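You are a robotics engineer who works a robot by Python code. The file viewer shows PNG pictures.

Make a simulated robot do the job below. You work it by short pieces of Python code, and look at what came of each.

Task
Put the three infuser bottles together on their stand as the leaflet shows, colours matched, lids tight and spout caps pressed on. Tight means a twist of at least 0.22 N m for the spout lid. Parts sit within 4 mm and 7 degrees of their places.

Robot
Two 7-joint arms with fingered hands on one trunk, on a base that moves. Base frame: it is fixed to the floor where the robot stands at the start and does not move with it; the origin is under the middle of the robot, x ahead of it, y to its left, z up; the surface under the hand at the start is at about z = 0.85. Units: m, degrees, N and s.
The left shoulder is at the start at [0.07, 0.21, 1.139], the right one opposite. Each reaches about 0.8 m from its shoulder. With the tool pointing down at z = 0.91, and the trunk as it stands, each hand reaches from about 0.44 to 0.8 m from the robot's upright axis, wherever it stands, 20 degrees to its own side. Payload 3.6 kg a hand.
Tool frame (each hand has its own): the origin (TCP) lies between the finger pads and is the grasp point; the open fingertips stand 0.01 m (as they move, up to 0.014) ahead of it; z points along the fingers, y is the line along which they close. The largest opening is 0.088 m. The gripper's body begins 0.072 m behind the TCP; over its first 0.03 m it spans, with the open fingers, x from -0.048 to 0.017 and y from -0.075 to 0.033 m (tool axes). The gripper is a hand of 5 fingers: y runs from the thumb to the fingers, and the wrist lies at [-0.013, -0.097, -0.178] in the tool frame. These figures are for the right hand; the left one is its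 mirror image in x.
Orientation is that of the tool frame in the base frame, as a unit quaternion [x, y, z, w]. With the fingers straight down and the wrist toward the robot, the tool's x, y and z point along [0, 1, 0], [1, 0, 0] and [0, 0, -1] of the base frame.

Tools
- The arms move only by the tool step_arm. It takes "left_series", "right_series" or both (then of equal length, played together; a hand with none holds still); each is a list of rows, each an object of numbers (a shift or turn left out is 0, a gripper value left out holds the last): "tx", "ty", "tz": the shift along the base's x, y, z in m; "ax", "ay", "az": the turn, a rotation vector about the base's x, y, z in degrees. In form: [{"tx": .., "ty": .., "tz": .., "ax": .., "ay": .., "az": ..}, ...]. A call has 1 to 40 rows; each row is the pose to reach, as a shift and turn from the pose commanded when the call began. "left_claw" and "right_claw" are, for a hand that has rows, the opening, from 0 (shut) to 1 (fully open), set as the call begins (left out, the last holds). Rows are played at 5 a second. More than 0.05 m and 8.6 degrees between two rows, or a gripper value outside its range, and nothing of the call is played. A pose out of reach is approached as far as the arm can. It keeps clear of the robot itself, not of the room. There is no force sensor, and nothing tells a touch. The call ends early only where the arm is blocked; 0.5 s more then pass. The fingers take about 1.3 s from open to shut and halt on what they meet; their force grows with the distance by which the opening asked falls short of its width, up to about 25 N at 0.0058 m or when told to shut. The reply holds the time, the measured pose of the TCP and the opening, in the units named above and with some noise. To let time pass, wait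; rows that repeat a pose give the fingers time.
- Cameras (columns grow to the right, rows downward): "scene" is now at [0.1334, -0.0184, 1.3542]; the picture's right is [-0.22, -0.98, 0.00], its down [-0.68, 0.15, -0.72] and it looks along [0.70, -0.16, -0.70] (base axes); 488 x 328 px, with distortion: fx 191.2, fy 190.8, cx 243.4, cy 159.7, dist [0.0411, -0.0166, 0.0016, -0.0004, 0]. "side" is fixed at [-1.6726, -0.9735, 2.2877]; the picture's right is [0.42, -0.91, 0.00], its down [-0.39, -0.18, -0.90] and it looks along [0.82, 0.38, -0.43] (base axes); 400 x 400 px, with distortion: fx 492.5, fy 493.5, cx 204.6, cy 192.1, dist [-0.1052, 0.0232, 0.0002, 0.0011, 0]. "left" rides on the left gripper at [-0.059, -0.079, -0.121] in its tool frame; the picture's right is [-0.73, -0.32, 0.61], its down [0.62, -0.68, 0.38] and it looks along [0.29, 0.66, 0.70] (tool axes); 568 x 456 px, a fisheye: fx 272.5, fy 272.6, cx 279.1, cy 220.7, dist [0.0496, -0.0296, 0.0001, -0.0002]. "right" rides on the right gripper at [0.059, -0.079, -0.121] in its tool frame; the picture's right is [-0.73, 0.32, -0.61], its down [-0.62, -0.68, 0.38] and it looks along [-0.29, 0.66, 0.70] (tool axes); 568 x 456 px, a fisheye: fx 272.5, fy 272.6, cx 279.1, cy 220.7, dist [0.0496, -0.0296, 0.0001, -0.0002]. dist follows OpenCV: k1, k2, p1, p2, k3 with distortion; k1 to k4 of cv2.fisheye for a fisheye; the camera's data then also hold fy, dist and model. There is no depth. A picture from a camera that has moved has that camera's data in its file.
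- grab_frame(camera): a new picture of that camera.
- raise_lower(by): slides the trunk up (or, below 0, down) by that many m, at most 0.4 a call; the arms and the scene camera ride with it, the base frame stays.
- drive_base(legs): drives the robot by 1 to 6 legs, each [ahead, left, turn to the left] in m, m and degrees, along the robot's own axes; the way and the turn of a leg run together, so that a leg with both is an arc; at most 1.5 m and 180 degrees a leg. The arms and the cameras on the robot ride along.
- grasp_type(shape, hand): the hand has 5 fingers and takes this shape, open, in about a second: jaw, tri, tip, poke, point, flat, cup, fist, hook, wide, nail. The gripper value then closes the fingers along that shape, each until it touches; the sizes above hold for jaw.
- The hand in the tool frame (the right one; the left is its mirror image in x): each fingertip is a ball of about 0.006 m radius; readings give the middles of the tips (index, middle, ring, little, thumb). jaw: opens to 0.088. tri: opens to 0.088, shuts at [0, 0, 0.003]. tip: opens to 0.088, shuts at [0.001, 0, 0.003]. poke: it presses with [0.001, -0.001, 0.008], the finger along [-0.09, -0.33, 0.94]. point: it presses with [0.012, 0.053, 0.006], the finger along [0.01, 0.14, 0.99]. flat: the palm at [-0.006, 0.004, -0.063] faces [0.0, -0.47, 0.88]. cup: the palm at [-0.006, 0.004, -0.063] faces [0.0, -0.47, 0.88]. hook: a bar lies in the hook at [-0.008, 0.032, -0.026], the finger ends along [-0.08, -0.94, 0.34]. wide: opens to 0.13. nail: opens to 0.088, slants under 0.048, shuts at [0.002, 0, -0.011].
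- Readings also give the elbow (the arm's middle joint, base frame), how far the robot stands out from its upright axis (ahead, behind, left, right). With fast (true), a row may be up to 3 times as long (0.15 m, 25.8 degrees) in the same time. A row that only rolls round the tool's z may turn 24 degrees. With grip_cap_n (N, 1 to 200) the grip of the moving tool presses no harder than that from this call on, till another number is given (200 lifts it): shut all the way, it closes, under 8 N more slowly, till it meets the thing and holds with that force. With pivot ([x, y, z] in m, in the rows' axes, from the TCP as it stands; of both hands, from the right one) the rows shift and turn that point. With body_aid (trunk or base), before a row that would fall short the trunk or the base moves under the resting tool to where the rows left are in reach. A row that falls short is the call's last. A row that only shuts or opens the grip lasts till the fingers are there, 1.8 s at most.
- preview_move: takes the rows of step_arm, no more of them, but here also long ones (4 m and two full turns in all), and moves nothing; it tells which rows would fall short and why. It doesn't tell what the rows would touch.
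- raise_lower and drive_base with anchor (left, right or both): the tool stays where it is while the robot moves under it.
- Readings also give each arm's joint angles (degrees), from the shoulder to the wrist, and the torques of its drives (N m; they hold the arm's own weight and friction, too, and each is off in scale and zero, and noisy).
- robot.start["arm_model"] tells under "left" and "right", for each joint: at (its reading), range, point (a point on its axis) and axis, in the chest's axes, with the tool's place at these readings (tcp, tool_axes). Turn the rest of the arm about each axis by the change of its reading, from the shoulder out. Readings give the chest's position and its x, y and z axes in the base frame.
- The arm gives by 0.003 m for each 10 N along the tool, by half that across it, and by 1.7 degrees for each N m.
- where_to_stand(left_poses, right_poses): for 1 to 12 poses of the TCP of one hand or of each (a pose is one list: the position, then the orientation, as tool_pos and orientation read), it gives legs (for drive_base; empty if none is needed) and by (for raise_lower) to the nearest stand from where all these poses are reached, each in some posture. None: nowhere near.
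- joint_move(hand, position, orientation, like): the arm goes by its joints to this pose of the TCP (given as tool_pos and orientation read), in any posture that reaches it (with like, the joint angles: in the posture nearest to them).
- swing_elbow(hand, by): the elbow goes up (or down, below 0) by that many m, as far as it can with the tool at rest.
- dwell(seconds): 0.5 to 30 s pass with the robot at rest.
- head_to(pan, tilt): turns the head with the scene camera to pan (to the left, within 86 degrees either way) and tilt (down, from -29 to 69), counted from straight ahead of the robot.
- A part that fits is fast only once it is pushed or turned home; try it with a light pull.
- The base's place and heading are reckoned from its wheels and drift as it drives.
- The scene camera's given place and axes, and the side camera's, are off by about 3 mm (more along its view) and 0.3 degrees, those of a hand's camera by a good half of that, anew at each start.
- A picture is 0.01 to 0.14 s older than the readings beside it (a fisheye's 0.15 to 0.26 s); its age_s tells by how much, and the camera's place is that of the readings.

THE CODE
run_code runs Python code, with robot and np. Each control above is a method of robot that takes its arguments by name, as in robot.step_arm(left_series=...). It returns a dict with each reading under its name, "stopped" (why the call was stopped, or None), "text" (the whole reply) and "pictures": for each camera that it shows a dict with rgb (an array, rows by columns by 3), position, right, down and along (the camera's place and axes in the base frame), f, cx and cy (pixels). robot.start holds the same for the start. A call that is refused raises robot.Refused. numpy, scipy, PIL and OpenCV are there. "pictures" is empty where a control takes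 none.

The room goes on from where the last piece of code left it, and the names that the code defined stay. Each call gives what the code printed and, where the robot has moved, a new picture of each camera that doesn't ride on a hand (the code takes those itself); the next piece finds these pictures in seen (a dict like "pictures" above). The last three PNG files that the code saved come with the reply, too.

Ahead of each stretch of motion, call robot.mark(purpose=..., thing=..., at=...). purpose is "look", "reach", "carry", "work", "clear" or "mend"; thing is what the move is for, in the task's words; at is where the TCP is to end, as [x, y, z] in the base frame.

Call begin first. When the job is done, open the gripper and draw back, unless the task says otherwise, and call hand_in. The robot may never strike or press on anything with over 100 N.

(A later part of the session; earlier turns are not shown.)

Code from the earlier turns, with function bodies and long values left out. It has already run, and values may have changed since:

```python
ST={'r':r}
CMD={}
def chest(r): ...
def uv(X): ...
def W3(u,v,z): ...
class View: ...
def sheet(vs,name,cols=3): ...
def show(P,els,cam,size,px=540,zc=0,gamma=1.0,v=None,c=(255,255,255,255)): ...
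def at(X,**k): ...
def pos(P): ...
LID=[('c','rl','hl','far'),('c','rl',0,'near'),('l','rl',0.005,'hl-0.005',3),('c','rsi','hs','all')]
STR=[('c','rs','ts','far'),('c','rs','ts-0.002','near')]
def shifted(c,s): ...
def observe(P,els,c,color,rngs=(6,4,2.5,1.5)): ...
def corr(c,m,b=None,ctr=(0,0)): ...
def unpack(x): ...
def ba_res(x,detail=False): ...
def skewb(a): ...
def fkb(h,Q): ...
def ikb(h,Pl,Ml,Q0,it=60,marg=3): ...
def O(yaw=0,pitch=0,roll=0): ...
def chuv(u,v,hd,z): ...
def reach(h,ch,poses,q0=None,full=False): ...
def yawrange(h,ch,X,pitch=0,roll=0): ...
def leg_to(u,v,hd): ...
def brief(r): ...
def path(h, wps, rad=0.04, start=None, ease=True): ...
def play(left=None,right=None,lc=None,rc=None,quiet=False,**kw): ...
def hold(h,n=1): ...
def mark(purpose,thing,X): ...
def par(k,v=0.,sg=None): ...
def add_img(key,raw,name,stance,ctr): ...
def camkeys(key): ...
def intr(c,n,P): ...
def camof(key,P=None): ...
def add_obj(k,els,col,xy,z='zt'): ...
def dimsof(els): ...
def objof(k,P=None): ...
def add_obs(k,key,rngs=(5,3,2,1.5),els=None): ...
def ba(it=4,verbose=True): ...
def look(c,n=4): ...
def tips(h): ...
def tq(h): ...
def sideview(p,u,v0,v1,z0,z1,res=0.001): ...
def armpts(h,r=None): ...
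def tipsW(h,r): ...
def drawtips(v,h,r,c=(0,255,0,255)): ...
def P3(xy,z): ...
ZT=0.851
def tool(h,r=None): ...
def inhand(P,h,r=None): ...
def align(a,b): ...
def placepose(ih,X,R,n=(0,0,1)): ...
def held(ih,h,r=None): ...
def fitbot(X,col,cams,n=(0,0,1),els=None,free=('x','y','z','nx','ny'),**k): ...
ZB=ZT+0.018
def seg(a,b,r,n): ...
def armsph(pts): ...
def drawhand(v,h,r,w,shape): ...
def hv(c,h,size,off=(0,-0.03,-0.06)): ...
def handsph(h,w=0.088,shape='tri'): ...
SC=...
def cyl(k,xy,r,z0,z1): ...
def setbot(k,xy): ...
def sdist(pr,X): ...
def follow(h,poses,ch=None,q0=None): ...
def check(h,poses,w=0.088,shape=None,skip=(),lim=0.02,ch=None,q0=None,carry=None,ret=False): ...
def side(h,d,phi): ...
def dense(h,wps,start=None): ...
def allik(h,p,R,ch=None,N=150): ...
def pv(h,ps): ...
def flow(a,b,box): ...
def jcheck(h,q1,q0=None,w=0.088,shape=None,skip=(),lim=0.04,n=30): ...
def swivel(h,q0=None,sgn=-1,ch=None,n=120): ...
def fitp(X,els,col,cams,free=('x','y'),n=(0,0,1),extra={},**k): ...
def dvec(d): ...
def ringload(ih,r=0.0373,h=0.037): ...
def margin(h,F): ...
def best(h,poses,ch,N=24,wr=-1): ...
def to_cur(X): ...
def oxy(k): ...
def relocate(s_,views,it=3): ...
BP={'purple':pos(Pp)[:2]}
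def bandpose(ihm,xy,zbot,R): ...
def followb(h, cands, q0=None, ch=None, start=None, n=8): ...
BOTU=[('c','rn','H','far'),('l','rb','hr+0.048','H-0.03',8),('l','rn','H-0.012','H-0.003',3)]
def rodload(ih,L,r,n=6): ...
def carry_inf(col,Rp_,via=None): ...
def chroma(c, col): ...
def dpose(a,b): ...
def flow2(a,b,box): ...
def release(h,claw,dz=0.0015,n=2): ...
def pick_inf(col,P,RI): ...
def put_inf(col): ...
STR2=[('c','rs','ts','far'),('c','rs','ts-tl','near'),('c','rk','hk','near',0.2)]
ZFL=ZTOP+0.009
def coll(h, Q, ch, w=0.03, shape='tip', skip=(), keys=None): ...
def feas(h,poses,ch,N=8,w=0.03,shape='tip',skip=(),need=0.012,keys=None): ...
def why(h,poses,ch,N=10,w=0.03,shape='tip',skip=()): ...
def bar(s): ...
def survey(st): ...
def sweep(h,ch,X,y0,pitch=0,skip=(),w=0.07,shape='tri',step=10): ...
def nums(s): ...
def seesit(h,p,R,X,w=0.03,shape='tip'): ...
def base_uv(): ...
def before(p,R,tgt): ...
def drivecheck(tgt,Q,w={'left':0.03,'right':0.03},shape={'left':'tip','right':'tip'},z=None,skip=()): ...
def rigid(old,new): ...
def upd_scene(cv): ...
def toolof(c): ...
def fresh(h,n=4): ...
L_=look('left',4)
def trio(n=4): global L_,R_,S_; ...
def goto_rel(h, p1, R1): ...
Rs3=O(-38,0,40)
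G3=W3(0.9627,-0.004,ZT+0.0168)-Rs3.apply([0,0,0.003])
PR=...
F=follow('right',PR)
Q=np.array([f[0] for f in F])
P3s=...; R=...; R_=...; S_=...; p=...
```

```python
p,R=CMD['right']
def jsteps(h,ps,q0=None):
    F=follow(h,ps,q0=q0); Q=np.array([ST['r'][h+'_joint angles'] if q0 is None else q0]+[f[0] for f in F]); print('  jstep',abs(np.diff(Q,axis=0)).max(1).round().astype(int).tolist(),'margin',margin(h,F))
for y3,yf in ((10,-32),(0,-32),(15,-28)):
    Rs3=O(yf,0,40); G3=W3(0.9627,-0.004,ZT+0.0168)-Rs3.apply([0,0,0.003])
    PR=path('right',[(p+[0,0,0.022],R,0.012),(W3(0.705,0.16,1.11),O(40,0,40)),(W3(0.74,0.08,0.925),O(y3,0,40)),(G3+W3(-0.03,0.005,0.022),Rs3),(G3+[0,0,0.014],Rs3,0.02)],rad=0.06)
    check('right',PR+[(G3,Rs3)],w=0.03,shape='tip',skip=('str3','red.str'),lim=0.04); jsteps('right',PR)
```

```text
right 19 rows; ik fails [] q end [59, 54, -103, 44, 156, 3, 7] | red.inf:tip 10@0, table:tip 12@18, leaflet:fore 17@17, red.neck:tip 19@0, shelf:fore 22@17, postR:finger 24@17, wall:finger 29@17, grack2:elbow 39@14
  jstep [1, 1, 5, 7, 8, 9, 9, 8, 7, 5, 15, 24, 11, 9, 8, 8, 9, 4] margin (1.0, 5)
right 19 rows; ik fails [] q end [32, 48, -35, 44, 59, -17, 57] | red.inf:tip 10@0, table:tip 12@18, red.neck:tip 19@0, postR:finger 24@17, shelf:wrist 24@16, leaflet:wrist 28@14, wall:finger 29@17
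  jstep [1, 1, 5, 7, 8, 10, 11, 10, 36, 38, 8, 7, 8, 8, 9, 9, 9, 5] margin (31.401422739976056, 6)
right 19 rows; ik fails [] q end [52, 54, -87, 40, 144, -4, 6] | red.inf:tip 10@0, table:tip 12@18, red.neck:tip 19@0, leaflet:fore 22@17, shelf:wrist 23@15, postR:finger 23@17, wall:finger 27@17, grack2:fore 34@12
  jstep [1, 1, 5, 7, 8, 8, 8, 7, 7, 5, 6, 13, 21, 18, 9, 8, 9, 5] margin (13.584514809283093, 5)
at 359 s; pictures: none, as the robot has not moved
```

```python
for y3,r3,yf,rf in ((-5,22,-32,38),(0,25,-32,38),(-10,20,-35,38)):
    Rs3=O(yf,0,rf); G3=W3(0.9627,-0.004,ZT+0.0168)-Rs3.apply([0,0,0.003])
    PR=path('right',[(p+[0,0,0.022],R,0.012),(W3(0.705,0.16,1.11),O(35,0,33)),(W3(0.74,0.08,0.925),O(y3,0,r3)),(G3+W3(-0.05,0.008,0.018),Rs3),(G3+[0,0,0.014],Rs3,0.025)],rad=0.06)
    check('right',PR+[(G3,Rs3)],w=0.03,shape='tip',skip=('str3','red.str'),lim=0.04); jsteps('right',PR)
```

```text
right 19 rows; ik fails [] q end [44, 54, -68, 45, 57, -10, 82] | red.inf:tip 10@0, table:tip 12@18, red.neck:tip 19@0, shelf:wrist 21@17, leaflet:fore 24@17, postR:finger 24@17, wall:finger 29@17
  jstep [1, 1, 5, 8, 9, 8, 16, 20, 19, 13, 8, 8, 9, 10, 10, 10, 12, 8] margin (23.98706801946996, 4)
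right 18 rows; ik fails [] q end [43, 54, -66, 45, 57, -11, 81] | red.inf:tip 10@0, table:tip 12@17, red.neck:tip 19@0, shelf:wrist 21@16, postR:finger 24@16, leaflet:fore 25@16, wall:finger 29@16
  jstep [1, 2, 6, 9, 9, 9, 17, 22, 20, 12, 7, 8, 9, 10, 10, 12, 8] margin (25.335677613661744, 4)
right 19 rows; ik fails [] q end [40, 53, -60, 47, 42, -15, 93] | red.inf:tip 10@0, table:tip 12@18, red.neck:tip 19@0, shelf:wrist 21@17, postR:finger 25@17, leaflet:fore 26@17, wall:finger 30@17
  jstep [1, 2, 6, 9, 9, 10, 17, 20, 16, 12, 8, 8, 9, 10, 10, 10, 10, 5] margin (22.563456673425378, 4)
at 359 s; pictures: none, as the robot has not moved
```

```python
mark('reach','third strainer',G3)
play(right=PR); R_=look('right',5); S_=look('scene',5); p,R=fresh('right')
P3s=fitp(W3(0.9627,-0.004,ZT),STR2,'white',[R_],rngs=(4,2,1.5))
print(uv(p+R.apply([0,0,0.0032])),tips('right')[[0,4]])
sheet([drawtips(show(P3s,STR2,c,0.10,560,zc=0.015,c=(255,0,0,255)),'right',ST['r']) for c in (S_,R_)],'v.png')
```

```text
t 363.4 stopped None base uv [0.177 0.218] 25.6 chest z 1.2893
  left [0.6182 0.4536 1.1303] yaw/pitch/roll -34.7 -0.2 0.1 w 0.0254 tip q [ 98  37 -97 107  89 -50  12] err [-1.1  0.5  0.5] 0.0
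  right [ 0.9603 -0.0046  0.8864] yaw/pitch/roll -35.0 0.1 37.8 w 0.0244 tip q [ 39  56 -56  53  39 -18  95] err [-1.4  0.9  2.2] 0.2
x=0.8359(nan) y=-0.4775(nan) n [0] e nan 
  at [ 0.9627 -0.004   0.851 ] tilt [0. 0.]
[ 0.961  -0.0019  0.8832] [[ 0.0006  0.0194  0.0038]
 [-0.0008 -0.0201  0.0033]]
at 363 s; pictures: scene, side, v.png
```

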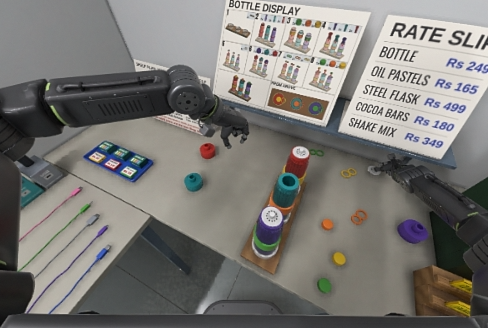

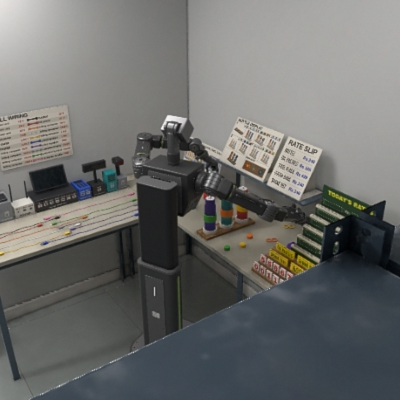

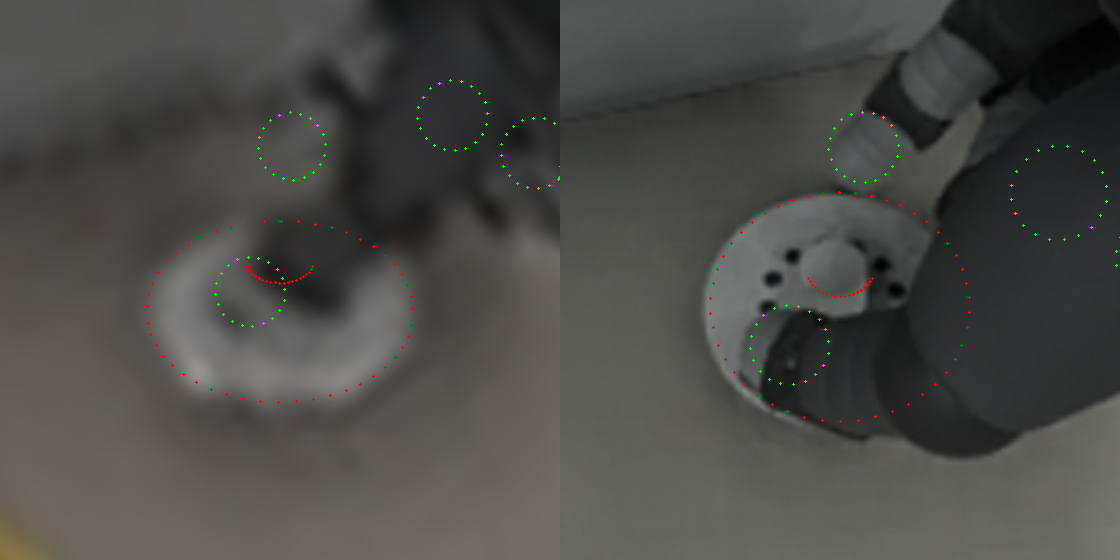

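```python
c=dict(R_); c['rgb']=np.clip(R_['rgb'].astype(float)*1.7,0,255).astype(np.uint8); c.pop('_f',None)
P3s=fitp(W3(0.9627,-0.004,ZT),STR2,'white',[c],rngs=(4,2,1.5))
K=P3(pos(P3s),ZT+0.0172); print(uv(K))
if np.linalg.norm(K[:2]-W3(0.9627,-0.004,0)[:2])<0.003 and P3s['_n'][0]>10:
    p,R=fresh('right'); d=K-(p+R.apply([0,0,0.0034])); print('move',uv(d))
    play(right=path('right',[(CMD['right'][0]+d,Rs3,0.008)]),quiet=True); p,R=fresh('right'); print(uv(p+R.apply([0,0,0.0034])))
    if np.linalg.norm(p+R.apply([0,0,0.0034])-K)<0.0016:
        play(right=hold('right',3),rc=0,grip_cap_n=6); print(tips('right')[[0,4]])
R_=look('right',4); S_=look('scene',4)
sheet([drawtips(show(P3s,STR2,c,0.09,480,zc=0.015,gamma=0.7,c=(255,0,0,255)),'right',ST['r']) for c in (S_,R_)],'v.png')
```

```text
x=0.8368(0.1) y=-0.4765(0.1) n [48] e 0.31 
  at [ 0.9629 -0.0027  0.851 ] tilt [0. 0.]
[ 0.9629 -0.0027  0.8682]
move [ 0.0018 -0.0009 -0.0148]
[ 0.9626 -0.0039  0.8692]
at 364 s; pictures: scene, side, v.png
```

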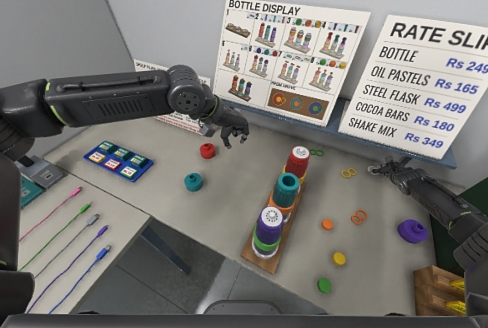

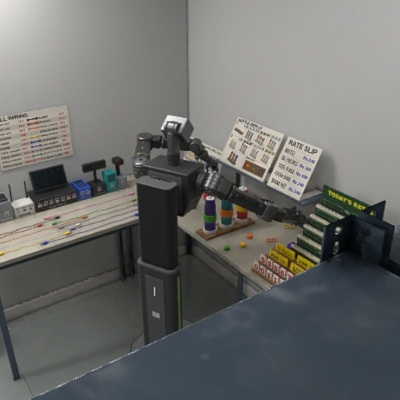

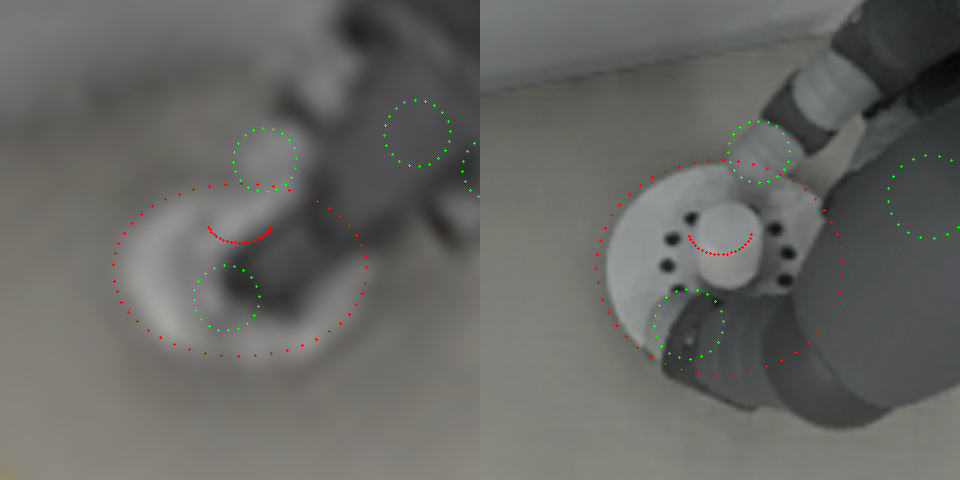

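```python
p,R=CMD['right']
play(right=[(p-[0,0,0.0013],R)]*3,rc=0,grip_cap_n=6); print(tips('right')[[0,4]])
R_=look('right',4); S_=look('scene',4); p,R=fresh('right')
sheet([drawtips(show(P3s,STR2,c,0.09,480,zc=0.015,gamma=0.7,c=(255,0,0,255)),'right',ST['r']) for c in (S_,R_)],'v.png')
ih=(R.inv().apply(W3(0.9622,-0.004,ZT)-p),R.inv().apply([0,0,1.])); print(ih)
ZSTR=1.0702
pt,Rt=placepose(ih,P3(BP['teal'],ZSTR+0.014),O(75,0,38)); p0=CMD['right'][0]
PR=path('right',[(p0+[0,0,0.016],Rs3,0.012),(p0+W3(-0.07,0.01,0.02),Rs3,0.03),(W3(0.74,0.07,0.94),O(-3,0,24)),(W3(0.64,0.18,1.115),O(55,0,33)),(pt+[0,0,0.015],Rt,0.03),(pt,Rt,0.012)],rad=0.06)
load=(np.array([ih[0]+ih[1]*0.008+Rs3.inv().apply([0.02*np.cos(a),0.02*np.sin(a),0]) for a in np.arange(8)*np.pi/4]),np.full(8,0.005))
check('right',PR,w=0.012,shape='tip',skip=('str3',),lim=0.04,carry=load); jsteps('right',PR); print(pv('right',PR))
```

```text
t 365.6 stopped None base uv [0.177 0.218] 25.6 chest z 1.2893
  left [0.6183 0.4537 1.1303] yaw/pitch/roll -34.7 -0.2 0.1 w 0.0254 tip q [ 98  37 -97 107  89 -50  12] err [-1.   0.6  0.5] 0.0
  right [ 0.9624 -0.0058  0.87  ] yaw/pitch/roll -34.8 0.1 37.8 w 0.0041 tip q [ 40  53 -58  48  42 -15  92] err [-1.   0.5  1.9] 0.3
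[[ 0.0017  0.0072  0.0036]
 [ 0.0002 -0.0132  0.0029]]
(array([-0.0102, -0.0006,  0.0166]), array([ 0.6115,  0.0012, -0.7912]))
right 22 rows; ik fails [] q end [42, 53, -38, 113, 103, -71, 7] | table:load 6@0, teal.inf:load 13@21, teal.neck:load 22@21, shelf:wrist 22@1, postR:finger 24@0, leaflet:fore 31@1, wall:finger 32@0, red.str:curl 34@21
  jstep [2, 8, 11, 10, 10, 9, 8, 7, 8, 12, 18, 21, 19, 13, 8, 10, 10, 8, 7, 5, 2, 1] margin (9.422959635852067, 6)
every row is in reach
at 366 s; pictures: scene, side, v.png
```

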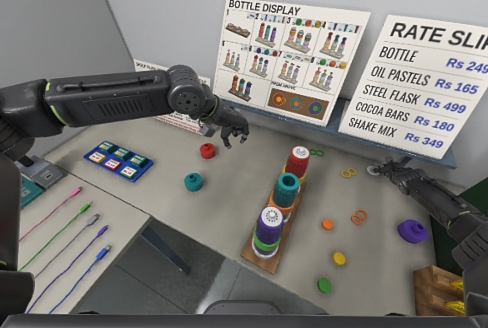

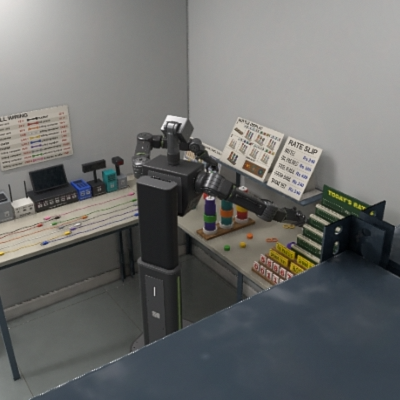

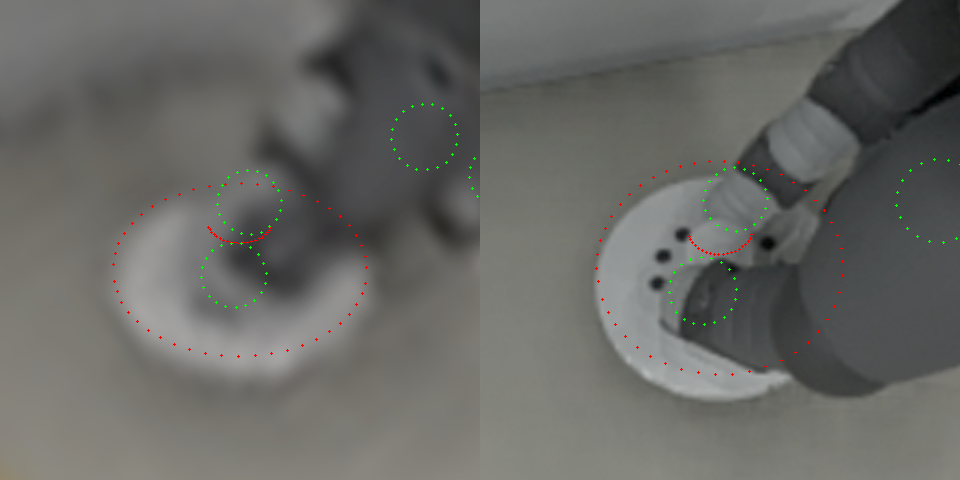

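```python
ih=(ih[0]+[0,-0.003,0],ih[1])
pt,Rt=placepose(ih,P3(BP['teal'],ZSTR+0.014),O(70,0,38))
PR=path('right',[(p0+[0,0,0.016],Rs3,0.012),(p0+W3(-0.07,0.01,0.02),Rs3,0.03),(W3(0.74,0.07,0.94),O(-3,0,24)),(W3(0.64,0.18,1.115),O(52,0,33)),(pt+[0,0,0.015],Rt,0.03),(pt,Rt,0.012)],rad=0.06)
check('right',PR,w=0.012,shape='tip',skip=('str3',),lim=0.04,carry=load)
mark('carry','third strainer to the teal infuser',pt-[0,0,0.014])
play(right=PR); SC.pop('str3'); print(tips('right')[[0,4]])
trio(); fresh('right'); X,n=held(ih,'right'); print(uv(X))
PS=fitp(X,STR,'white',[S_,L_,R_],free=('x','y','z','nx','ny'),n=n,rngs=(5,3,2,1.5))
sheet([show(PS,STR2,c,0.10,520,zc=0.0,c=(0,0,255,255)) for c in (S_,L_,R_)],'v.png'); print(uv(BP['teal']))
```

```text
right 21 rows; ik fails [] q end [40, 54, -37, 115, 100, -68, 12] | table:load 7@0, teal.inf:load 13@20, teal.neck:load 22@20, shelf:wrist 22@1, postR:finger 24@0, leaflet:wrist 31@3, wall:finger 32@0, red.str:curl 33@20
t 371.3 stopped None base uv [0.177 0.218] 25.6 chest z 1.2894
  left [0.618  0.4541 1.1303] yaw/pitch/roll -34.7 -0.1 0.0 w 0.0254 tip q [ 98  37 -97 107  89 -50  12] err [-1.3  1.   0.5] 0.1
  right [0.5992 0.2908 1.1041] yaw/pitch/roll 70.3 0.4 37.6 w 0.0036 tip q [ 41  56 -40 117 101 -66  12] err [-3.6  0.3  0.5] 0.2
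[[ 0.0008  0.007   0.004 ]
 [ 0.001  -0.0121  0.0029]]
[0.5959 0.2909 1.0865]
x=0.6621(0.1) y=-0.0404(0.1) z=1.0838(0.1) nx=0.1059(9.1) ny=-0.0591(6.1) n [38, 27, 28] e 0.21 
  at [0.5961 0.2909 1.0838] tilt [6.9 0. ]
[0.5996 0.2878]
at 371 s; pictures: scene, side, v.png
```

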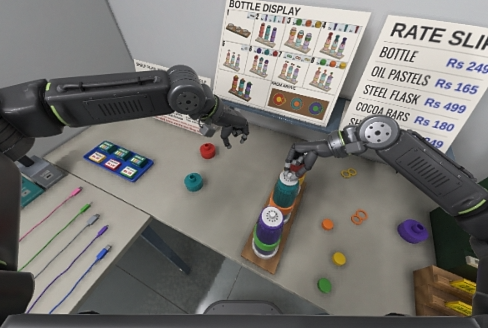

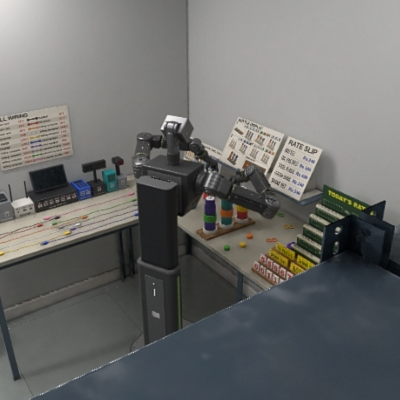

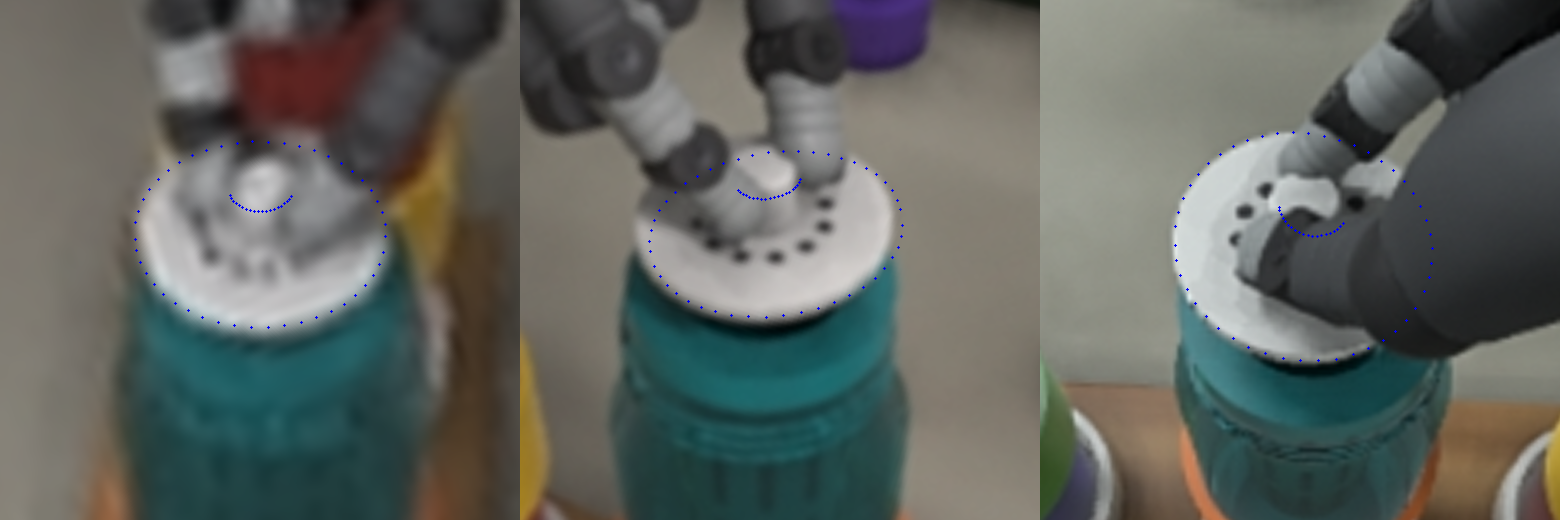

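```python
PS=fitp(X,STR,'white',[S_,L_,R_],free=('x','y','z'),rngs=(5,3,2,1.5))
p,R=CMD['right']; d=W3(0.0018,-0.002,ZSTR+0.0005-PS['z']); print(uv(d))
play(right=path('right',[(p+d+[0,0,0.007],R,0.005),(p+d,R,0.004)],rad=0.004))
trio(); PS=fitp(pos(PS)+d,STR,'white',[S_,L_,R_],free=('x','y','z'),rngs=(4,2,1.5))
sheet([View(c,P3(BP['teal'],ZFL),0.09,520) for c in (S_,L_,R_)],'v.png')
```

```text
x=0.6625(0.1) y=-0.0406(0.2) z=1.0845(0.2) n [36, 22, 28] e 0.40 
  at [0.5966 0.2909 1.0845] tilt [0. 0.]
[ 0.0018 -0.002  -0.0138]
t 372.7 stopped None base uv [0.177 0.218] 25.6 chest z 1.2894
  left [0.618  0.4541 1.1303] yaw/pitch/roll -34.7 -0.1 0.0 w 0.0254 tip q [ 98  37 -97 107  89 -50  12] err [-1.3  1.   0.5] 0.1
  right [0.6024 0.2892 1.0924] yaw/pitch/roll 70.3 0.4 37.6 w 0.0036 tip q [ 40  56 -40 116 101 -65  10] err [-2.2  0.7  2.6] 0.2
x=0.6651(0.2) y=-0.0452(0.2) z=1.0714(0.2) n [31, 36, 25] e 0.32 
  at [0.6011 0.2881 1.0714] tilt [0. 0.]
at 373 s; pictures: scene, side, v.png
```

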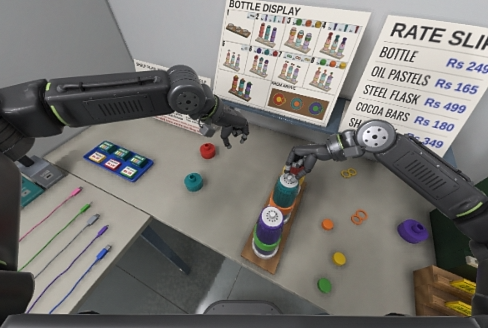

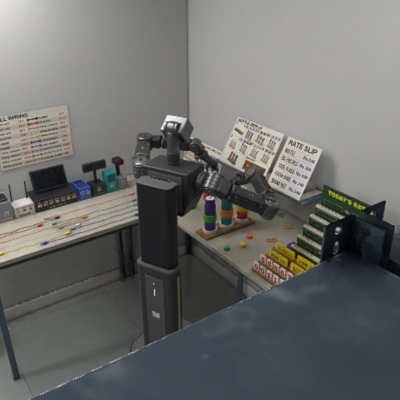

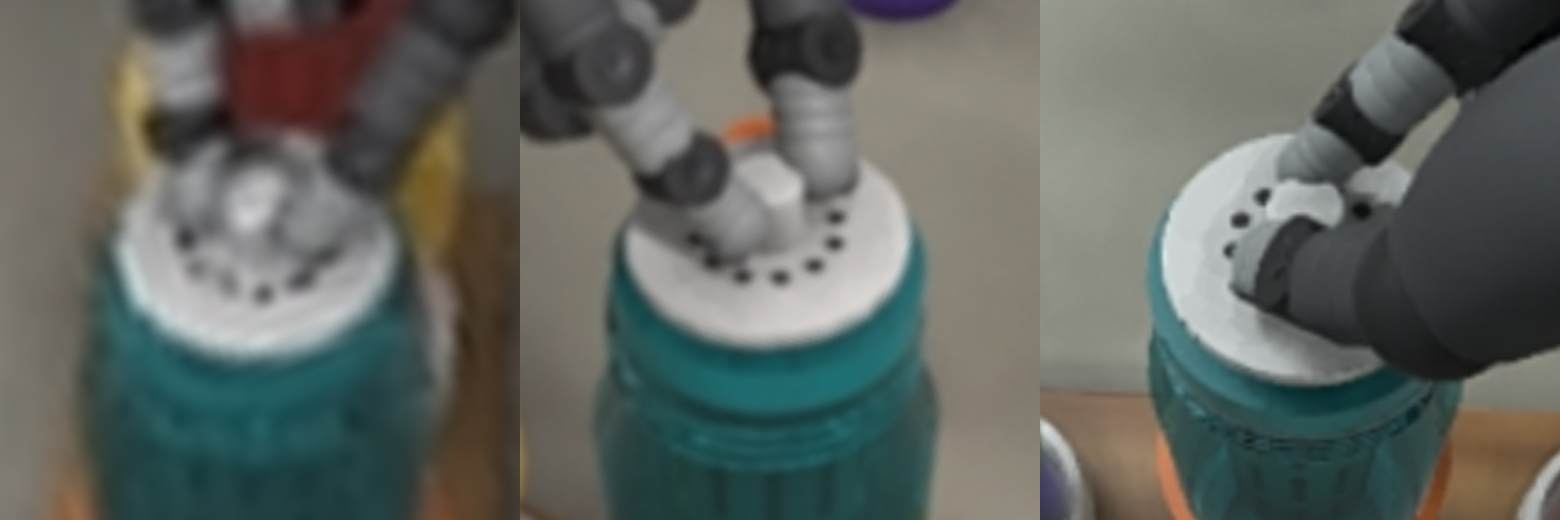

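```python
p,R=CMD['right']
mark('clear','third strainer',p+[0,0,0.025])
play(right=[(p+W3(-0.0005,0,-0.001),R)]*2,rc=0.3,quiet=True)
trio(); cyl('teal.str',BP['teal'],0.024,1.07,1.09)
sheet([View(c,P3(BP['teal'],ZFL),0.09,400) for c in (S_,L_,R_)],'v.png',4)
ch=chest(ST['r'])
for h,k,ds in (('right','red',(60,75,90,105,120)),('right','teal',(75,90,105,115)),('left','purple',(-60,-75,-90,-105))):
  for phi in (60,75,88):
    ps=[(P3(BP[k],1.012),side(h,d,phi)) for d in ds]
    for d,o in zip(ds,why(h,ps,ch,w=0.088,shape='jaw',skip=(k,))): print(h,k,phi,d,o)
```

```text
right red 60 60 m18 q[0, 28, -24, 125, -20, -61, 119] teal:wrist 12, teal.neck:wrist 10, teal.inf:wrist 12, teal.str:wrist 15
right red 60 75 m20 q[11, 52, -39, 124, -8, -48, 133] teal:thumb 20
right red 60 90 m25 q[18, 61, -45, 119, 5, -28, 125] teal:thumb 23
right red 60 105 m33 q[40, 67, -68, 110, 31, -8, 105] 
right red 60 120 m44 q[31, 60, -50, 99, 116, -25, 11] 
right red 75 60 m23 q[-5, 30, -26, 121, -36, -45, 142] teal:thumb 12, teal.neck:wrist 18, teal.inf:cam 21, teal.str:cam 13
right red 75 75 m25 q[-7, 33, -17, 119, -11, -27, 122] teal:thumb 21
right red 75 90 m31 q[-1, 46, -22, 113, 20, -13, 102] teal:thumb 23
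right red 75 105 m40 q[4, 46, -21, 104, 102, -21, 21] 
right red 75 120 m41 q[14, 46, -24, 92, 122, -39, 1] 
right red 88 60 m23 q[-15, 1, -4, 114, -29, -13, 117] teal:thumb 12, teal.band:wrist 16
right red 88 75 m31 q[-12, 20, -9, 112, -1, -8, 107] teal:thumb 21
right red 88 90 m1 q[86, 50, -146, 106, -67, -64, -119] teal:thumb 23
right red 88 105 m38 q[1, 37, -14, 97, 126, -28, -2] 
right red 88 120 m32 q[11, 38, -18, 84, 132, -47, -6] 
right teal 60 75 m4 q[19, 58, -67, 140, -28, -68, 152] purple:thumb 23
right teal 60 90 m6 q[22, 67, -66, 137, -23, -45, 151] red:finger 23, purple:thumb 25, red.band:tip 24
right teal 60 105 m12 q[41, 73, -83, 131, -23, -24, 155] red:finger 16, red.neck:finger 24, red.band:finger 17
right teal 60 115 m17 q[40, 73, -78, 126, -8, -9, 138] red:finger 9, red.neck:finger 24, red.band:finger 12
right teal 75 75 m10 q[-10, 49, -41, 134, -47, -46, 159] purple:thumb 23
right teal 75 90 m13 q[-22, 40, -18, 130, -6, -18, 115] red:finger 23, purple:thumb 25, red.band:finger 22
right teal 75 105 m19 q[-9, 57, -28, 124, 11, -4, 111] red:finger 16, red.band:finger 15
right teal 75 115 m25 q[-13, 41, -11, 119, 95, -29, 20] red:finger 10, red.neck:finger 25, red.band:finger 7
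right teal 88 75 m17 q[-30, 14, -11, 126, -37, -7, 132] purple:thumb 23
right teal 88 90 m20 q[-24, 32, -15, 123, -30, -1, 140] red:finger 23, purple:thumb 25, red.band:finger 20
right teal 88 105 m27 q[58, 65, -115, 117, -92, -44, -124] red:finger 16, red.band:finger 13
right teal 88 115 m32 q[56, 66, -108, 112, -114, -37, -103] red:finger 11, red.band:finger 7
left purple 60 -60 m6 q[44, 38, -100, 138, -24, -62, 144] 
left purple 60 -75 m9 q[55, 42, -104, 135, -16, -41, 142] 
left purple 60 -90 m15 q[64, 43, -107, 129, -5, -20, 134] teal:finger 25
left purple 60 -105 m23 q[77, 38, -116, 120, 6, -1, 126] teal:finger 20, teal.band:finger 20
left purple 75 -60 m12 q[29, 42, -90, 132, -44, -44, 158] 
left purple 75 -75 m15 q[30, 45, -83, 128, -30, -21, 148] 
left purple 75 -90 m22 q[42, 46, -89, 122, -1, -3, 127] teal:finger 25, teal.band:finger 24
left purple 75 -105 m31 q[38, 41, -77, 113, 121, -24, 3] teal:finger 20, teal.band:finger 18
left purple 88 -60 m19 q[-15, 27, -46, 125, -24, -7, 119] 
left purple 88 -75 m23 q[6, 39, -60, 121, -21, -1, 134] 
left purple 88 -90 m29 q[59, 41, -114, 114, -108, -27, -115] teal:finger 25, teal.band:finger 23
left purple 88 -105 m35 q[22, 35, -60, 105, 128, -36, -5] teal:finger 20, teal.band:finger 16
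at 374 s; pictures: scene, side, v.png
```

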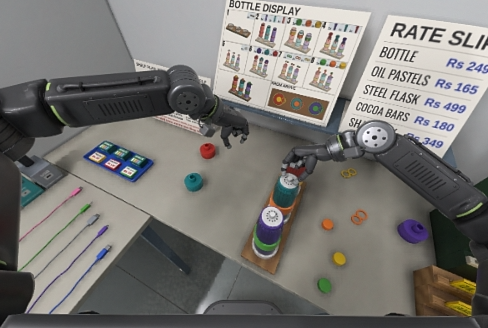

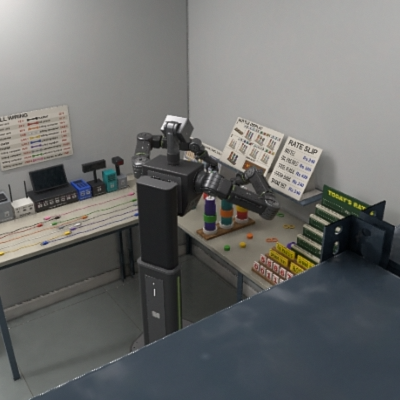

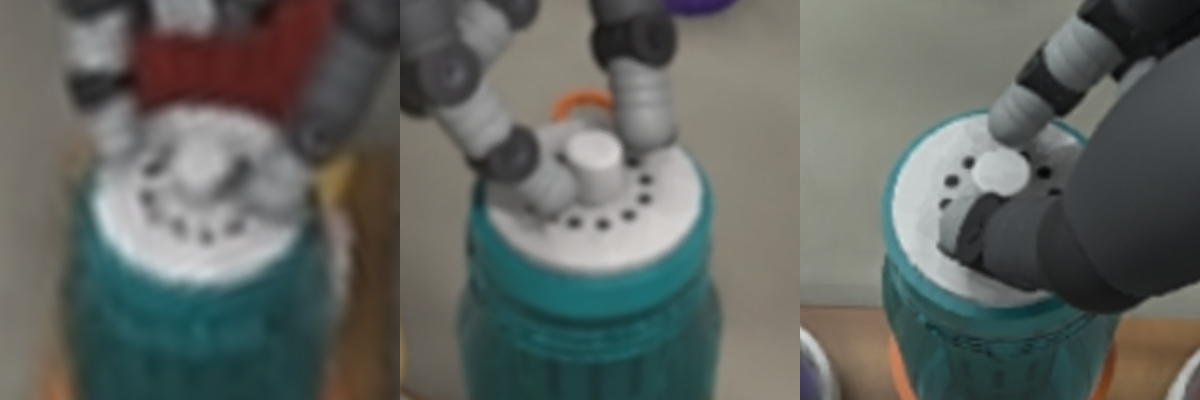

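```python
def body(h,q,w,shape,ch=None):
    c,C=ch or chest(ST['r']); P,M,pts,_=fkb(h,np.array([q])); nm,Cs,rr=handsph(h,w,shape); n2,C2,r2=armsph(pts[0]@C.T+c)
    return nm+n2,np.vstack([Cs@(C@M[0]).T+C@P[0]+c,C2]),np.r_[rr,r2]
def mutual(PL,PR,wl=0.088,wr=0.088,sl='tri',sr='jaw',ql=None,qr=None):
    FL=[f[0] for f in follow('left',PL,q0=ql)]; FR=[f[0] for f in follow('right',PR,q0=qr)]; n=max(len(FL),len(FR)); b=(1,)
    for i in range(n):
        a,A,ra=body('left',FL[min(i,len(FL)-1)],wl,sl); c,Cc,rc=body('right',FR[min(i,len(FR)-1)],wr,sr)
        D=np.linalg.norm(A[:,None]-Cc[None],axis=2)-ra[:,None]-rc[None]; j,k=np.unravel_index(D.argmin(),D.shape)
        if D[j,k]<b[0]: b=(D[j,k],a[j],c[k],i)
    print('  arms apart %.0f mm'%(b[0]*1000),b[1:])
PLd=fitp(P3(oxy('lid_red'),ZT),LID,'red',[S_,L_],rngs=(3,2,1.5))
GLd=P3(pos(PLd),ZT+0.020); RLd=O(25)
mark('reach','red lid',GLd)
ST['r']=robot.grasp_type(shape='tri',hand='left'); print(tips('left'))
PL=path('left',[(GLd+W3(-0.02,-0.03,0.10),O(15)),(GLd+[0,0,0.045],RLd,0.03)],rad=0.05)
check('left',PL+[(GLd,RLd)],skip=('lid_red',),lim=0.04); jsteps('left',PL+[(GLd,RLd)])
HZ=1.014; p,R=CMD['right']
for d,phi in ((95,65),(100,68),(90,68)):
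    Rh=side('right',d,phi); H=P3(BP['red'],HZ); pre=H-dvec(d)*0.075+[0,0,0.012]
    PR=path('right',[(p+[0,0,0.022],R,0.012),(W3(0.66,0.19,1.105),O(40,0,48)),(pre,Rh)],rad=0.05)
    q=check('right',PR,w=0.03,shape='tip',skip=('teal.str',),lim=0.04); jsteps('right',PR)
    P2_=path('right',[(H,Rh,0.02)],start=(pre,Rh)); check('right',P2_,shape='jaw',skip=('red',),q0=q,lim=0.04); jsteps('right',P2_,q)
```

```text
x=0.9832(0.1) y=0.2164(0.1) n [102, 98] e 0.21 
  at [0.7492 0.6725 0.851 ] tilt [0. 0.]
[[-0.007   0.0496  0.0026]
 [ 0.0084  0.0435  0.0044]
 [ 0.0207 -0.0057 -0.0468]
 [ 0.0297 -0.0069 -0.0521]
 [ 0.0004 -0.0495  0.001 ]]
left 11 rows; ik fails [] q end [68, 7, -100, 22, 75, -30, 29] | table:tip 11@10
  jstep [3, 6, 6, 6, 7, 8, 9, 10, 11, 5, 18] margin (20.33848310953018, 4)
right 12 rows; ik fails [] q end [26, 79, -59, 116, 128, 10, 15] | teal.inf:tip 12@0, teal.neck:tip 21@0, red.str:curl 26@0, red.inf:curl 33@0, red:tip 35@9, red.neck:tip 38@9
  jstep [1, 1, 6, 7, 8, 9, 9, 8, 8, 11, 17, 3] margin (15.344284736355633, 6)
right 5 rows; ik fails [] q end [45, 68, -79, 115, 152, 19, -10] | teal:thumb 24@4, teal.band:tip 33@4, teal.neck:thumb 35@4
  jstep [6, 8, 5, 4, 1] margin (11.621096181804575, 5)
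right 12 rows; ik fails [] q end [2, 69, -27, 110, 130, -7, 6] | teal.inf:tip 12@0, teal.neck:tip 21@0, red.str:curl 26@0, red.inf:curl 33@0, red:tip 34@9, red.neck:tip 37@9
  jstep [1, 1, 6, 6, 7, 8, 8, 7, 6, 5, 5, 2] margin (15.175686956448018, 6)
right 5 rows; ik fails [] q end [39, 67, -72, 110, 136, 10, 4] | teal:thumb 26@4, teal.band:tip 33@4, teal.neck:thumb 37@4
  jstep [5, 13, 13, 10, 3] margin (27.649999940570524, 5)
right 13 rows; ik fails [] q end [11, 77, -46, 119, 133, 16, 8] | teal.inf:tip 12@0, teal.neck:tip 21@0, red.str:curl 26@0, red.inf:curl 33@0, red:tip 35@10, red.neck:tip 39@10
  jstep [1, 1, 6, 6, 7, 9, 9, 9, 8, 8, 9, 8, 3] margin (15.250753255639296, 6)
right 5 rows; ik fails [] q end [29, 65, -62, 116, 154, 23, -15] | teal:thumb 23@4, teal.band:tip 33@4, teal.neck:thumb 34@4
  jstep [5, 8, 6, 4, 1] margin (9.955355369173049, 5)
at 375 s; pictures: scene, side
```

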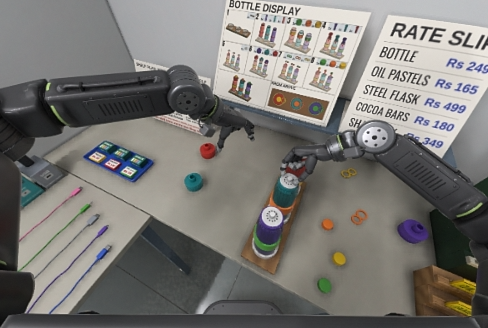

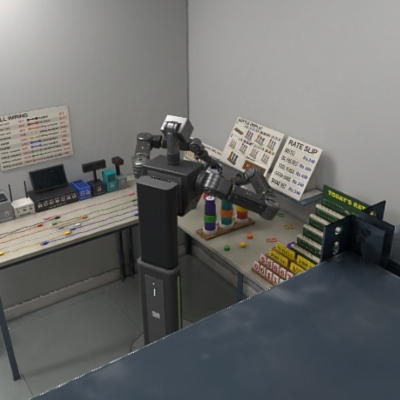

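```python
def sweepq(k,y0,y1,h='left',z=1.066):
    ch=chest(ST['r']); X=P3(BP[k],z); ym=-40 if h=='left' else 140
    q=feas(h,[(X,O(ym))],ch,N=14,w=0.07,shape='tri',skip=(k,),need=0.003)[1][0]
    a=[f[0] for f in follow(h,[(X,O(y)) for y in np.linspace(ym,y0,8)],q0=q)]; b=[f[0] for f in follow(h,[(X,O(y)) for y in np.linspace(ym,y1,8)],q0=q)]
    return a+b
def gap(ha,Qa,wa,sa,hb,qb,wb,sb):
    c,Cc,rc=body(hb,qb,wb,sb); b=(1,)
    for q in Qa:
        a,A,ra=body(ha,q,wa,sa); D=np.linalg.norm(A[:,None]-Cc[None],axis=2)-ra[:,None]-rc[None]; j,k=np.unravel_index(D.argmin(),D.shape)
        if D[j,k]<b[0]: b=(round(float(D[j,k]),3),a[j],c[k])
    return b
SWr=sweepq('red',45,-95); SWt=sweepq('teal',50,-135)
for (dr,pr_),(dt,pt_) in (((110,60),(105,55)),((115,65),(108,60)),((105,55),(100,50)),((120,70),(108,70))):
    print('--',dr,pr_,dt,pt_)
    Rh=side('right',dr,pr_); H=P3(BP['red'],1.012); pre=H-dvec(dr)*0.075+[0,0,0.012]
    Rh2=side('right',dt,pt_); H2=P3(BP['teal'],1.012); pre2=H2-dvec(dt)*0.075+[0,0,0.012]
    A=path('right',[(p+[0,0,0.022],R,0.012),(W3(0.66,0.19,1.105),O(45,0,46)),(pre,Rh),(H,Rh,0.02)],rad=0.04)
    q=check('right',A[-5:],shape='jaw',skip=('red',),q0=follow('right',A[:-5])[-1][0],lim=0.03); jsteps('right',A); print('  gap',gap('left',SWr,0.088,'tri','right',q,0.064,'jaw'))
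    B=path('right',[(pre,Rh,0.03),(pre2,Rh2),(H2,Rh2,0.02)],start=(H,Rh),rad=0.02)
    q2=check('right',B,shape='jaw',q0=q,lim=0.03); jsteps('right',B,q); print('  gap',gap('left',SWt,0.088,'tri','right',q2,0.064,'jaw'))
```

```text
-- 110 60 105 55
right 5 rows; ik fails [] q end [27, 63, -49, 107, 85, -15, 45] | teal:tip 30@4
  jstep [1, 1, 6, 7, 7, 7, 6, 5, 6, 8, 8, 10, 5] margin (15.127792582226846, 6)
  gap (-0.005, 'tip', 'palm')
right 10 rows; ik fails [] q end [59, 72, -100, 133, 163, 30, -29] | teal:finger 10@9, teal.band:tip 10@9, red:tip 12@0, teal.neck:finger 13@9, red.band:tip 15@0, teal.inf:palm 17@9, teal.str:palm 21@9, red.neck:finger 22@8, purple:tip 30@9
  jstep [9, 14, 9, 16, 48, 8, 4, 4, 5, 2] margin (1.0, 5)
  gap (-0.011, 'tip', 'palm')
-- 115 65 108 60
right 5 rows; ik fails [] q end [21, 58, -40, 101, 113, -23, 14] | 
  jstep [1, 1, 6, 7, 7, 6, 5, 6, 6, 4, 3, 4, 2] margin (15.077086742866854, 6)
  gap (0.001, 'tip', 'palm')
right 10 rows; ik fails [] q end [36, 73, -76, 130, 163, 19, -32] | teal.band:tip 9@9, teal:finger 11@9, red:tip 11@4, red.band:tip 14@0, teal.neck:finger 15@9, red.neck:tip 18@4, teal.inf:palm 22@9, teal.str:palm 26@9
  jstep [3, 5, 5, 12, 14, 25, 14, 7, 4, 1] margin (1.4976012792320716, 5)
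  gap (-0.005, 'tip', 'palm')
-- 105 55 100 50
right 5 rows; ik fails [] q end [19, 59, -38, 112, 55, -25, 70] | teal:tip 28@4
  jstep [1, 1, 7, 7, 8, 8, 8, 8, 18, 21, 9, 6, 2] margin (15.233679912655077, 6)
  gap (-0.011, 'tip', 'palm')
right 10 rows; ik fails [] q end [-4, 54, -27, 137, 17, -44, 94] | teal:finger 9@9, teal.neck:palm 10@9, teal.band:tip 11@9, teal.inf:palm 12@9, red:tip 12@0, teal.str:palm 15@9, red.band:tip 16@0, red.neck:finger 22@0, purple:thumb 28@9, red.inf:palm 30@0
  jstep [4, 11, 11, 34, 19, 8, 7, 5, 5, 2] margin (5.625894617065086, 4)
  gap (-0.015, 'tip', 'palm')
-- 120 70 108 70
right 5 rows; ik fails [] q end [19, 52, -34, 94, 124, -33, 2] | leaflet:wrist 16@0, shelf:wrist 23@0
  jstep [1, 1, 6, 7, 7, 6, 7, 8, 7, 3, 3, 3, 1] margin (15.081575081504809, 6)
  gap (0.007, 'tip', 'palm')
right 10 rows; ik fails [] q end [11, 68, -52, 125, 138, 10, -9] | teal.band:tip 7@9, red:tip 9@4, teal:thumb 12@9, red.band:tip 12@0, red.neck:tip 16@4, teal.neck:finger 19@9, leaflet:wrist 20@1
  jstep [2, 4, 4, 13, 14, 10, 11, 13, 12, 4] margin (18.811658846622848, 4)
  gap (0.007, 'tip', 'palm')
at 375 s; pictures: none, as the robot has not moved
```

```python
HZ=1.006
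for (dr,pr_),(dt,pt_) in (((110,75),(105,75)),((110,80),(105,80)),((110,85),(105,85)),((105,80),(98,80)),((115,78),(108,82))):
    print('--',dr,pr_,dt,pt_)
    Rh=side('right',dr,pr_); H=P3(BP['red'],HZ); pre=H-dvec(dr)*0.07+[0,0,0.01]
    Rh2=side('right',dt,pt_); H2=P3(BP['teal'],HZ); pre2=H2-dvec(dt)*0.07+[0,0,0.01]
    A=path('right',[(p+[0,0,0.022],R,0.012),(W3(0.66,0.19,1.10),O(48,0,52)),(pre,Rh),(H,Rh,0.02)],rad=0.04)
    q=check('right',A[-5:],shape='jaw',skip=('red',),q0=follow('right',A[:-5])[-1][0],lim=0.03); jsteps('right',A); print('  gap',gap('left',SWr,0.088,'tri','right',q,0.064,'jaw'))
    B=path('right',[(pre,Rh,0.03),(pre2,Rh2),(H2,Rh2,0.02)],start=(H,Rh),rad=0.02)
    q2=check('right',B,shape='jaw',q0=q,lim=0.02); jsteps('right',B,q); print('  gap',gap('left',SWt,0.088,'tri','right',q2,0.064,'jaw'))
```

```text
-- 110 75 105 75
right 5 rows; ik fails [] q end [12, 53, -33, 99, 130, -20, -1] | teal:tip 30@4
  jstep [1, 1, 6, 7, 8, 6, 4, 4, 5, 5, 4, 3, 3, 1] margin (15.000407899566028, 6)
  gap (0.018, 'tip', 'palm')
right 10 rows; ik fails [] q end [-5, 60, -35, 123, 136, 5, -12] | teal.band:tip 5@9, red.band:tip 9@0, teal:thumb 12@9, red:tip 12@4
  jstep [3, 5, 5, 11, 11, 6, 7, 7, 8, 3] margin (20.80646642837756, 4)
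  gap (0.018, 'tip', 'palm')
-- 110 80 105 80
right 5 rows; ik fails [] q end [9, 49, -28, 96, 136, -24, -8] | teal:tip 30@4
  jstep [1, 1, 6, 7, 8, 6, 4, 4, 5, 6, 5, 3, 3, 1] margin (15.10310981490899, 6)
  gap (0.024, 'tip', 'palm')
right 10 rows; ik fails [] q end [-12, 52, -25, 120, 138, -3, -17] | teal.band:tip 5@9, red.band:tip 8@0, teal:thumb 12@9, red:tip 12@4
  jstep [2, 4, 5, 10, 10, 6, 5, 5, 6, 2] margin (20.656011156295932, 5)
  gap (0.024, 'tip', 'palm')
-- 110 85 105 85
right 5 rows; ik fails [] q end [7, 45, -25, 93, 140, -28, -12] | teal:tip 30@4
  jstep [1, 2, 6, 8, 8, 7, 5, 5, 5, 6, 6, 3, 3, 1] margin (15.230160453756127, 6)
  gap (0.03, 'tip', 'palm')
right 10 rows; ik fails [] q end [-16, 46, -20, 118, 141, -10, -21] | teal.band:tip 4@9, red.band:tip 7@0, teal:thumb 12@9, red:tip 13@0
  jstep [2, 4, 4, 10, 10, 6, 4, 4, 4, 2] margin (16.872273423062182, 5)
  gap (0.03, 'tip', 'palm')
-- 105 80 98 80
right 5 rows; ik fails [] q end [7, 50, -29, 100, 137, -16, -8] | teal:tip 28@4, teal.band:tip 29@4
  jstep [1, 2, 6, 8, 8, 7, 5, 4, 5, 6, 5, 3, 4, 2] margin (15.236791259649436, 6)
  gap (0.024, 'tip', 'palm')
right 10 rows; ik fails [] q end [-16, 50, -25, 124, 139, 6, -20] | teal.band:tip 5@9, red.band:tip 8@0, teal:thumb 12@9, red:tip 13@0
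  jstep [3, 5, 6, 11, 10, 6, 6, 6, 6, 2] margin (19.56399258182998, 4)
  gap (0.024, 'tip', 'palm')
-- 115 78 108 82
right 5 rows; ik fails [] q end [13, 49, -29, 93, 133, -30, -6] | leaflet:wrist 28@0
  jstep [1, 2, 6, 8, 8, 6, 5, 6, 6, 5, 3, 3, 1] margin (15.236950344751193, 6)
  gap (0.022, 'tip', 'palm')
right 10 rows; ik fails [] q end [-12, 50, -23, 118, 138, -9, -16] | teal.band:tip 4@9, red:tip 8@4, red.band:tip 8@0, teal:thumb 12@9, red.neck:tip 19@4
  jstep [2, 4, 4, 11, 11, 7, 4, 5, 5, 2] margin (20.451444637319753, 5)
  gap (0.027, 'tip', 'palm')
at 375 s; pictures: none, as the robot has not moved
```

```python
HZ=1.009; dr=108
Rh=side('right',dr,80); H=P3(BP['red'],HZ); pre=H-dvec(dr)*0.07+[0,0,0.01]
p,R=CMD['right']
PR=path('right',[(p+[0,0,0.022],R,0.012),(W3(0.66,0.19,1.10),O(48,0,52)),(pre,Rh)],rad=0.04)
check('right',PR,w=0.03,shape='tip',skip=('teal.str',),lim=0.03); mutual(PL,PR,wr=0.03,sr='tip')
mark('reach','red lid, and the red bottle to hold it',GLd)
play(left=PL,right=PR)
ST['r']=robot.grasp_type(shape='jaw',hand='right')
trio(); fresh('left'); fresh('right')
PLd=fitp(pos(PLd),LID,'red',[L_],rngs=(4,2,1.5))
PB=fitbot(P3(BP['red'],ZB),'red',[S_,R_],els=BOTU[1:],free=('x','y'),rngs=(4,2,1.5))
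sheet([drawtips(show(PLd,LID,L_,0.2,520,zc=0.02),'left',ST['r']),drawtips(show(PB,BOTU,R_,0.25,520,zc=0.16),'right',ST['r']),show(PB,BOTU,S_,0.25,520,zc=0.16)],'v.png')
```

```text
right 12 rows; ik fails [] q end [2, 54, -18, 95, 142, -30, -11] | teal.inf:tip 12@0, teal.neck:tip 21@0, red.str:curl 26@0, red:tip 27@9
  arms apart 104 mm ('finger', 'finger', 0)
t 378.4 stopped None base uv [0.177 0.218] 25.6 chest z 1.289
  left [0.7486 0.6723 0.9155] yaw/pitch/roll 24.7 0.2 -0.2 w 0.083 tri q [  74   17 -102   43   65  -37   44] err [-0.6 -0.2 -0.5] 0.4
  right [0.7335 0.2205 1.022 ] yaw/pitch/roll 16.4 -1.7 79.8 w 0.0257 tip q [  1  54 -16  97 139 -30  -8] err [-0.9  1.3  3. ] 0.4
x=0.9819(0.1) y=0.2153(0.2) n [91] e 0.44 
  at [0.7486 0.6709 0.851 ] tilt [0. 0.]
x=0.7615(0.2) y=-0.1031(0.3) n [22, 21] e 0.26 
  bottom [0.7135 0.2853 0.869 ] top [0.7135 0.2853 1.0656] tilt [0. 0.]
at 385 s; pictures: scene, side, v.png
```

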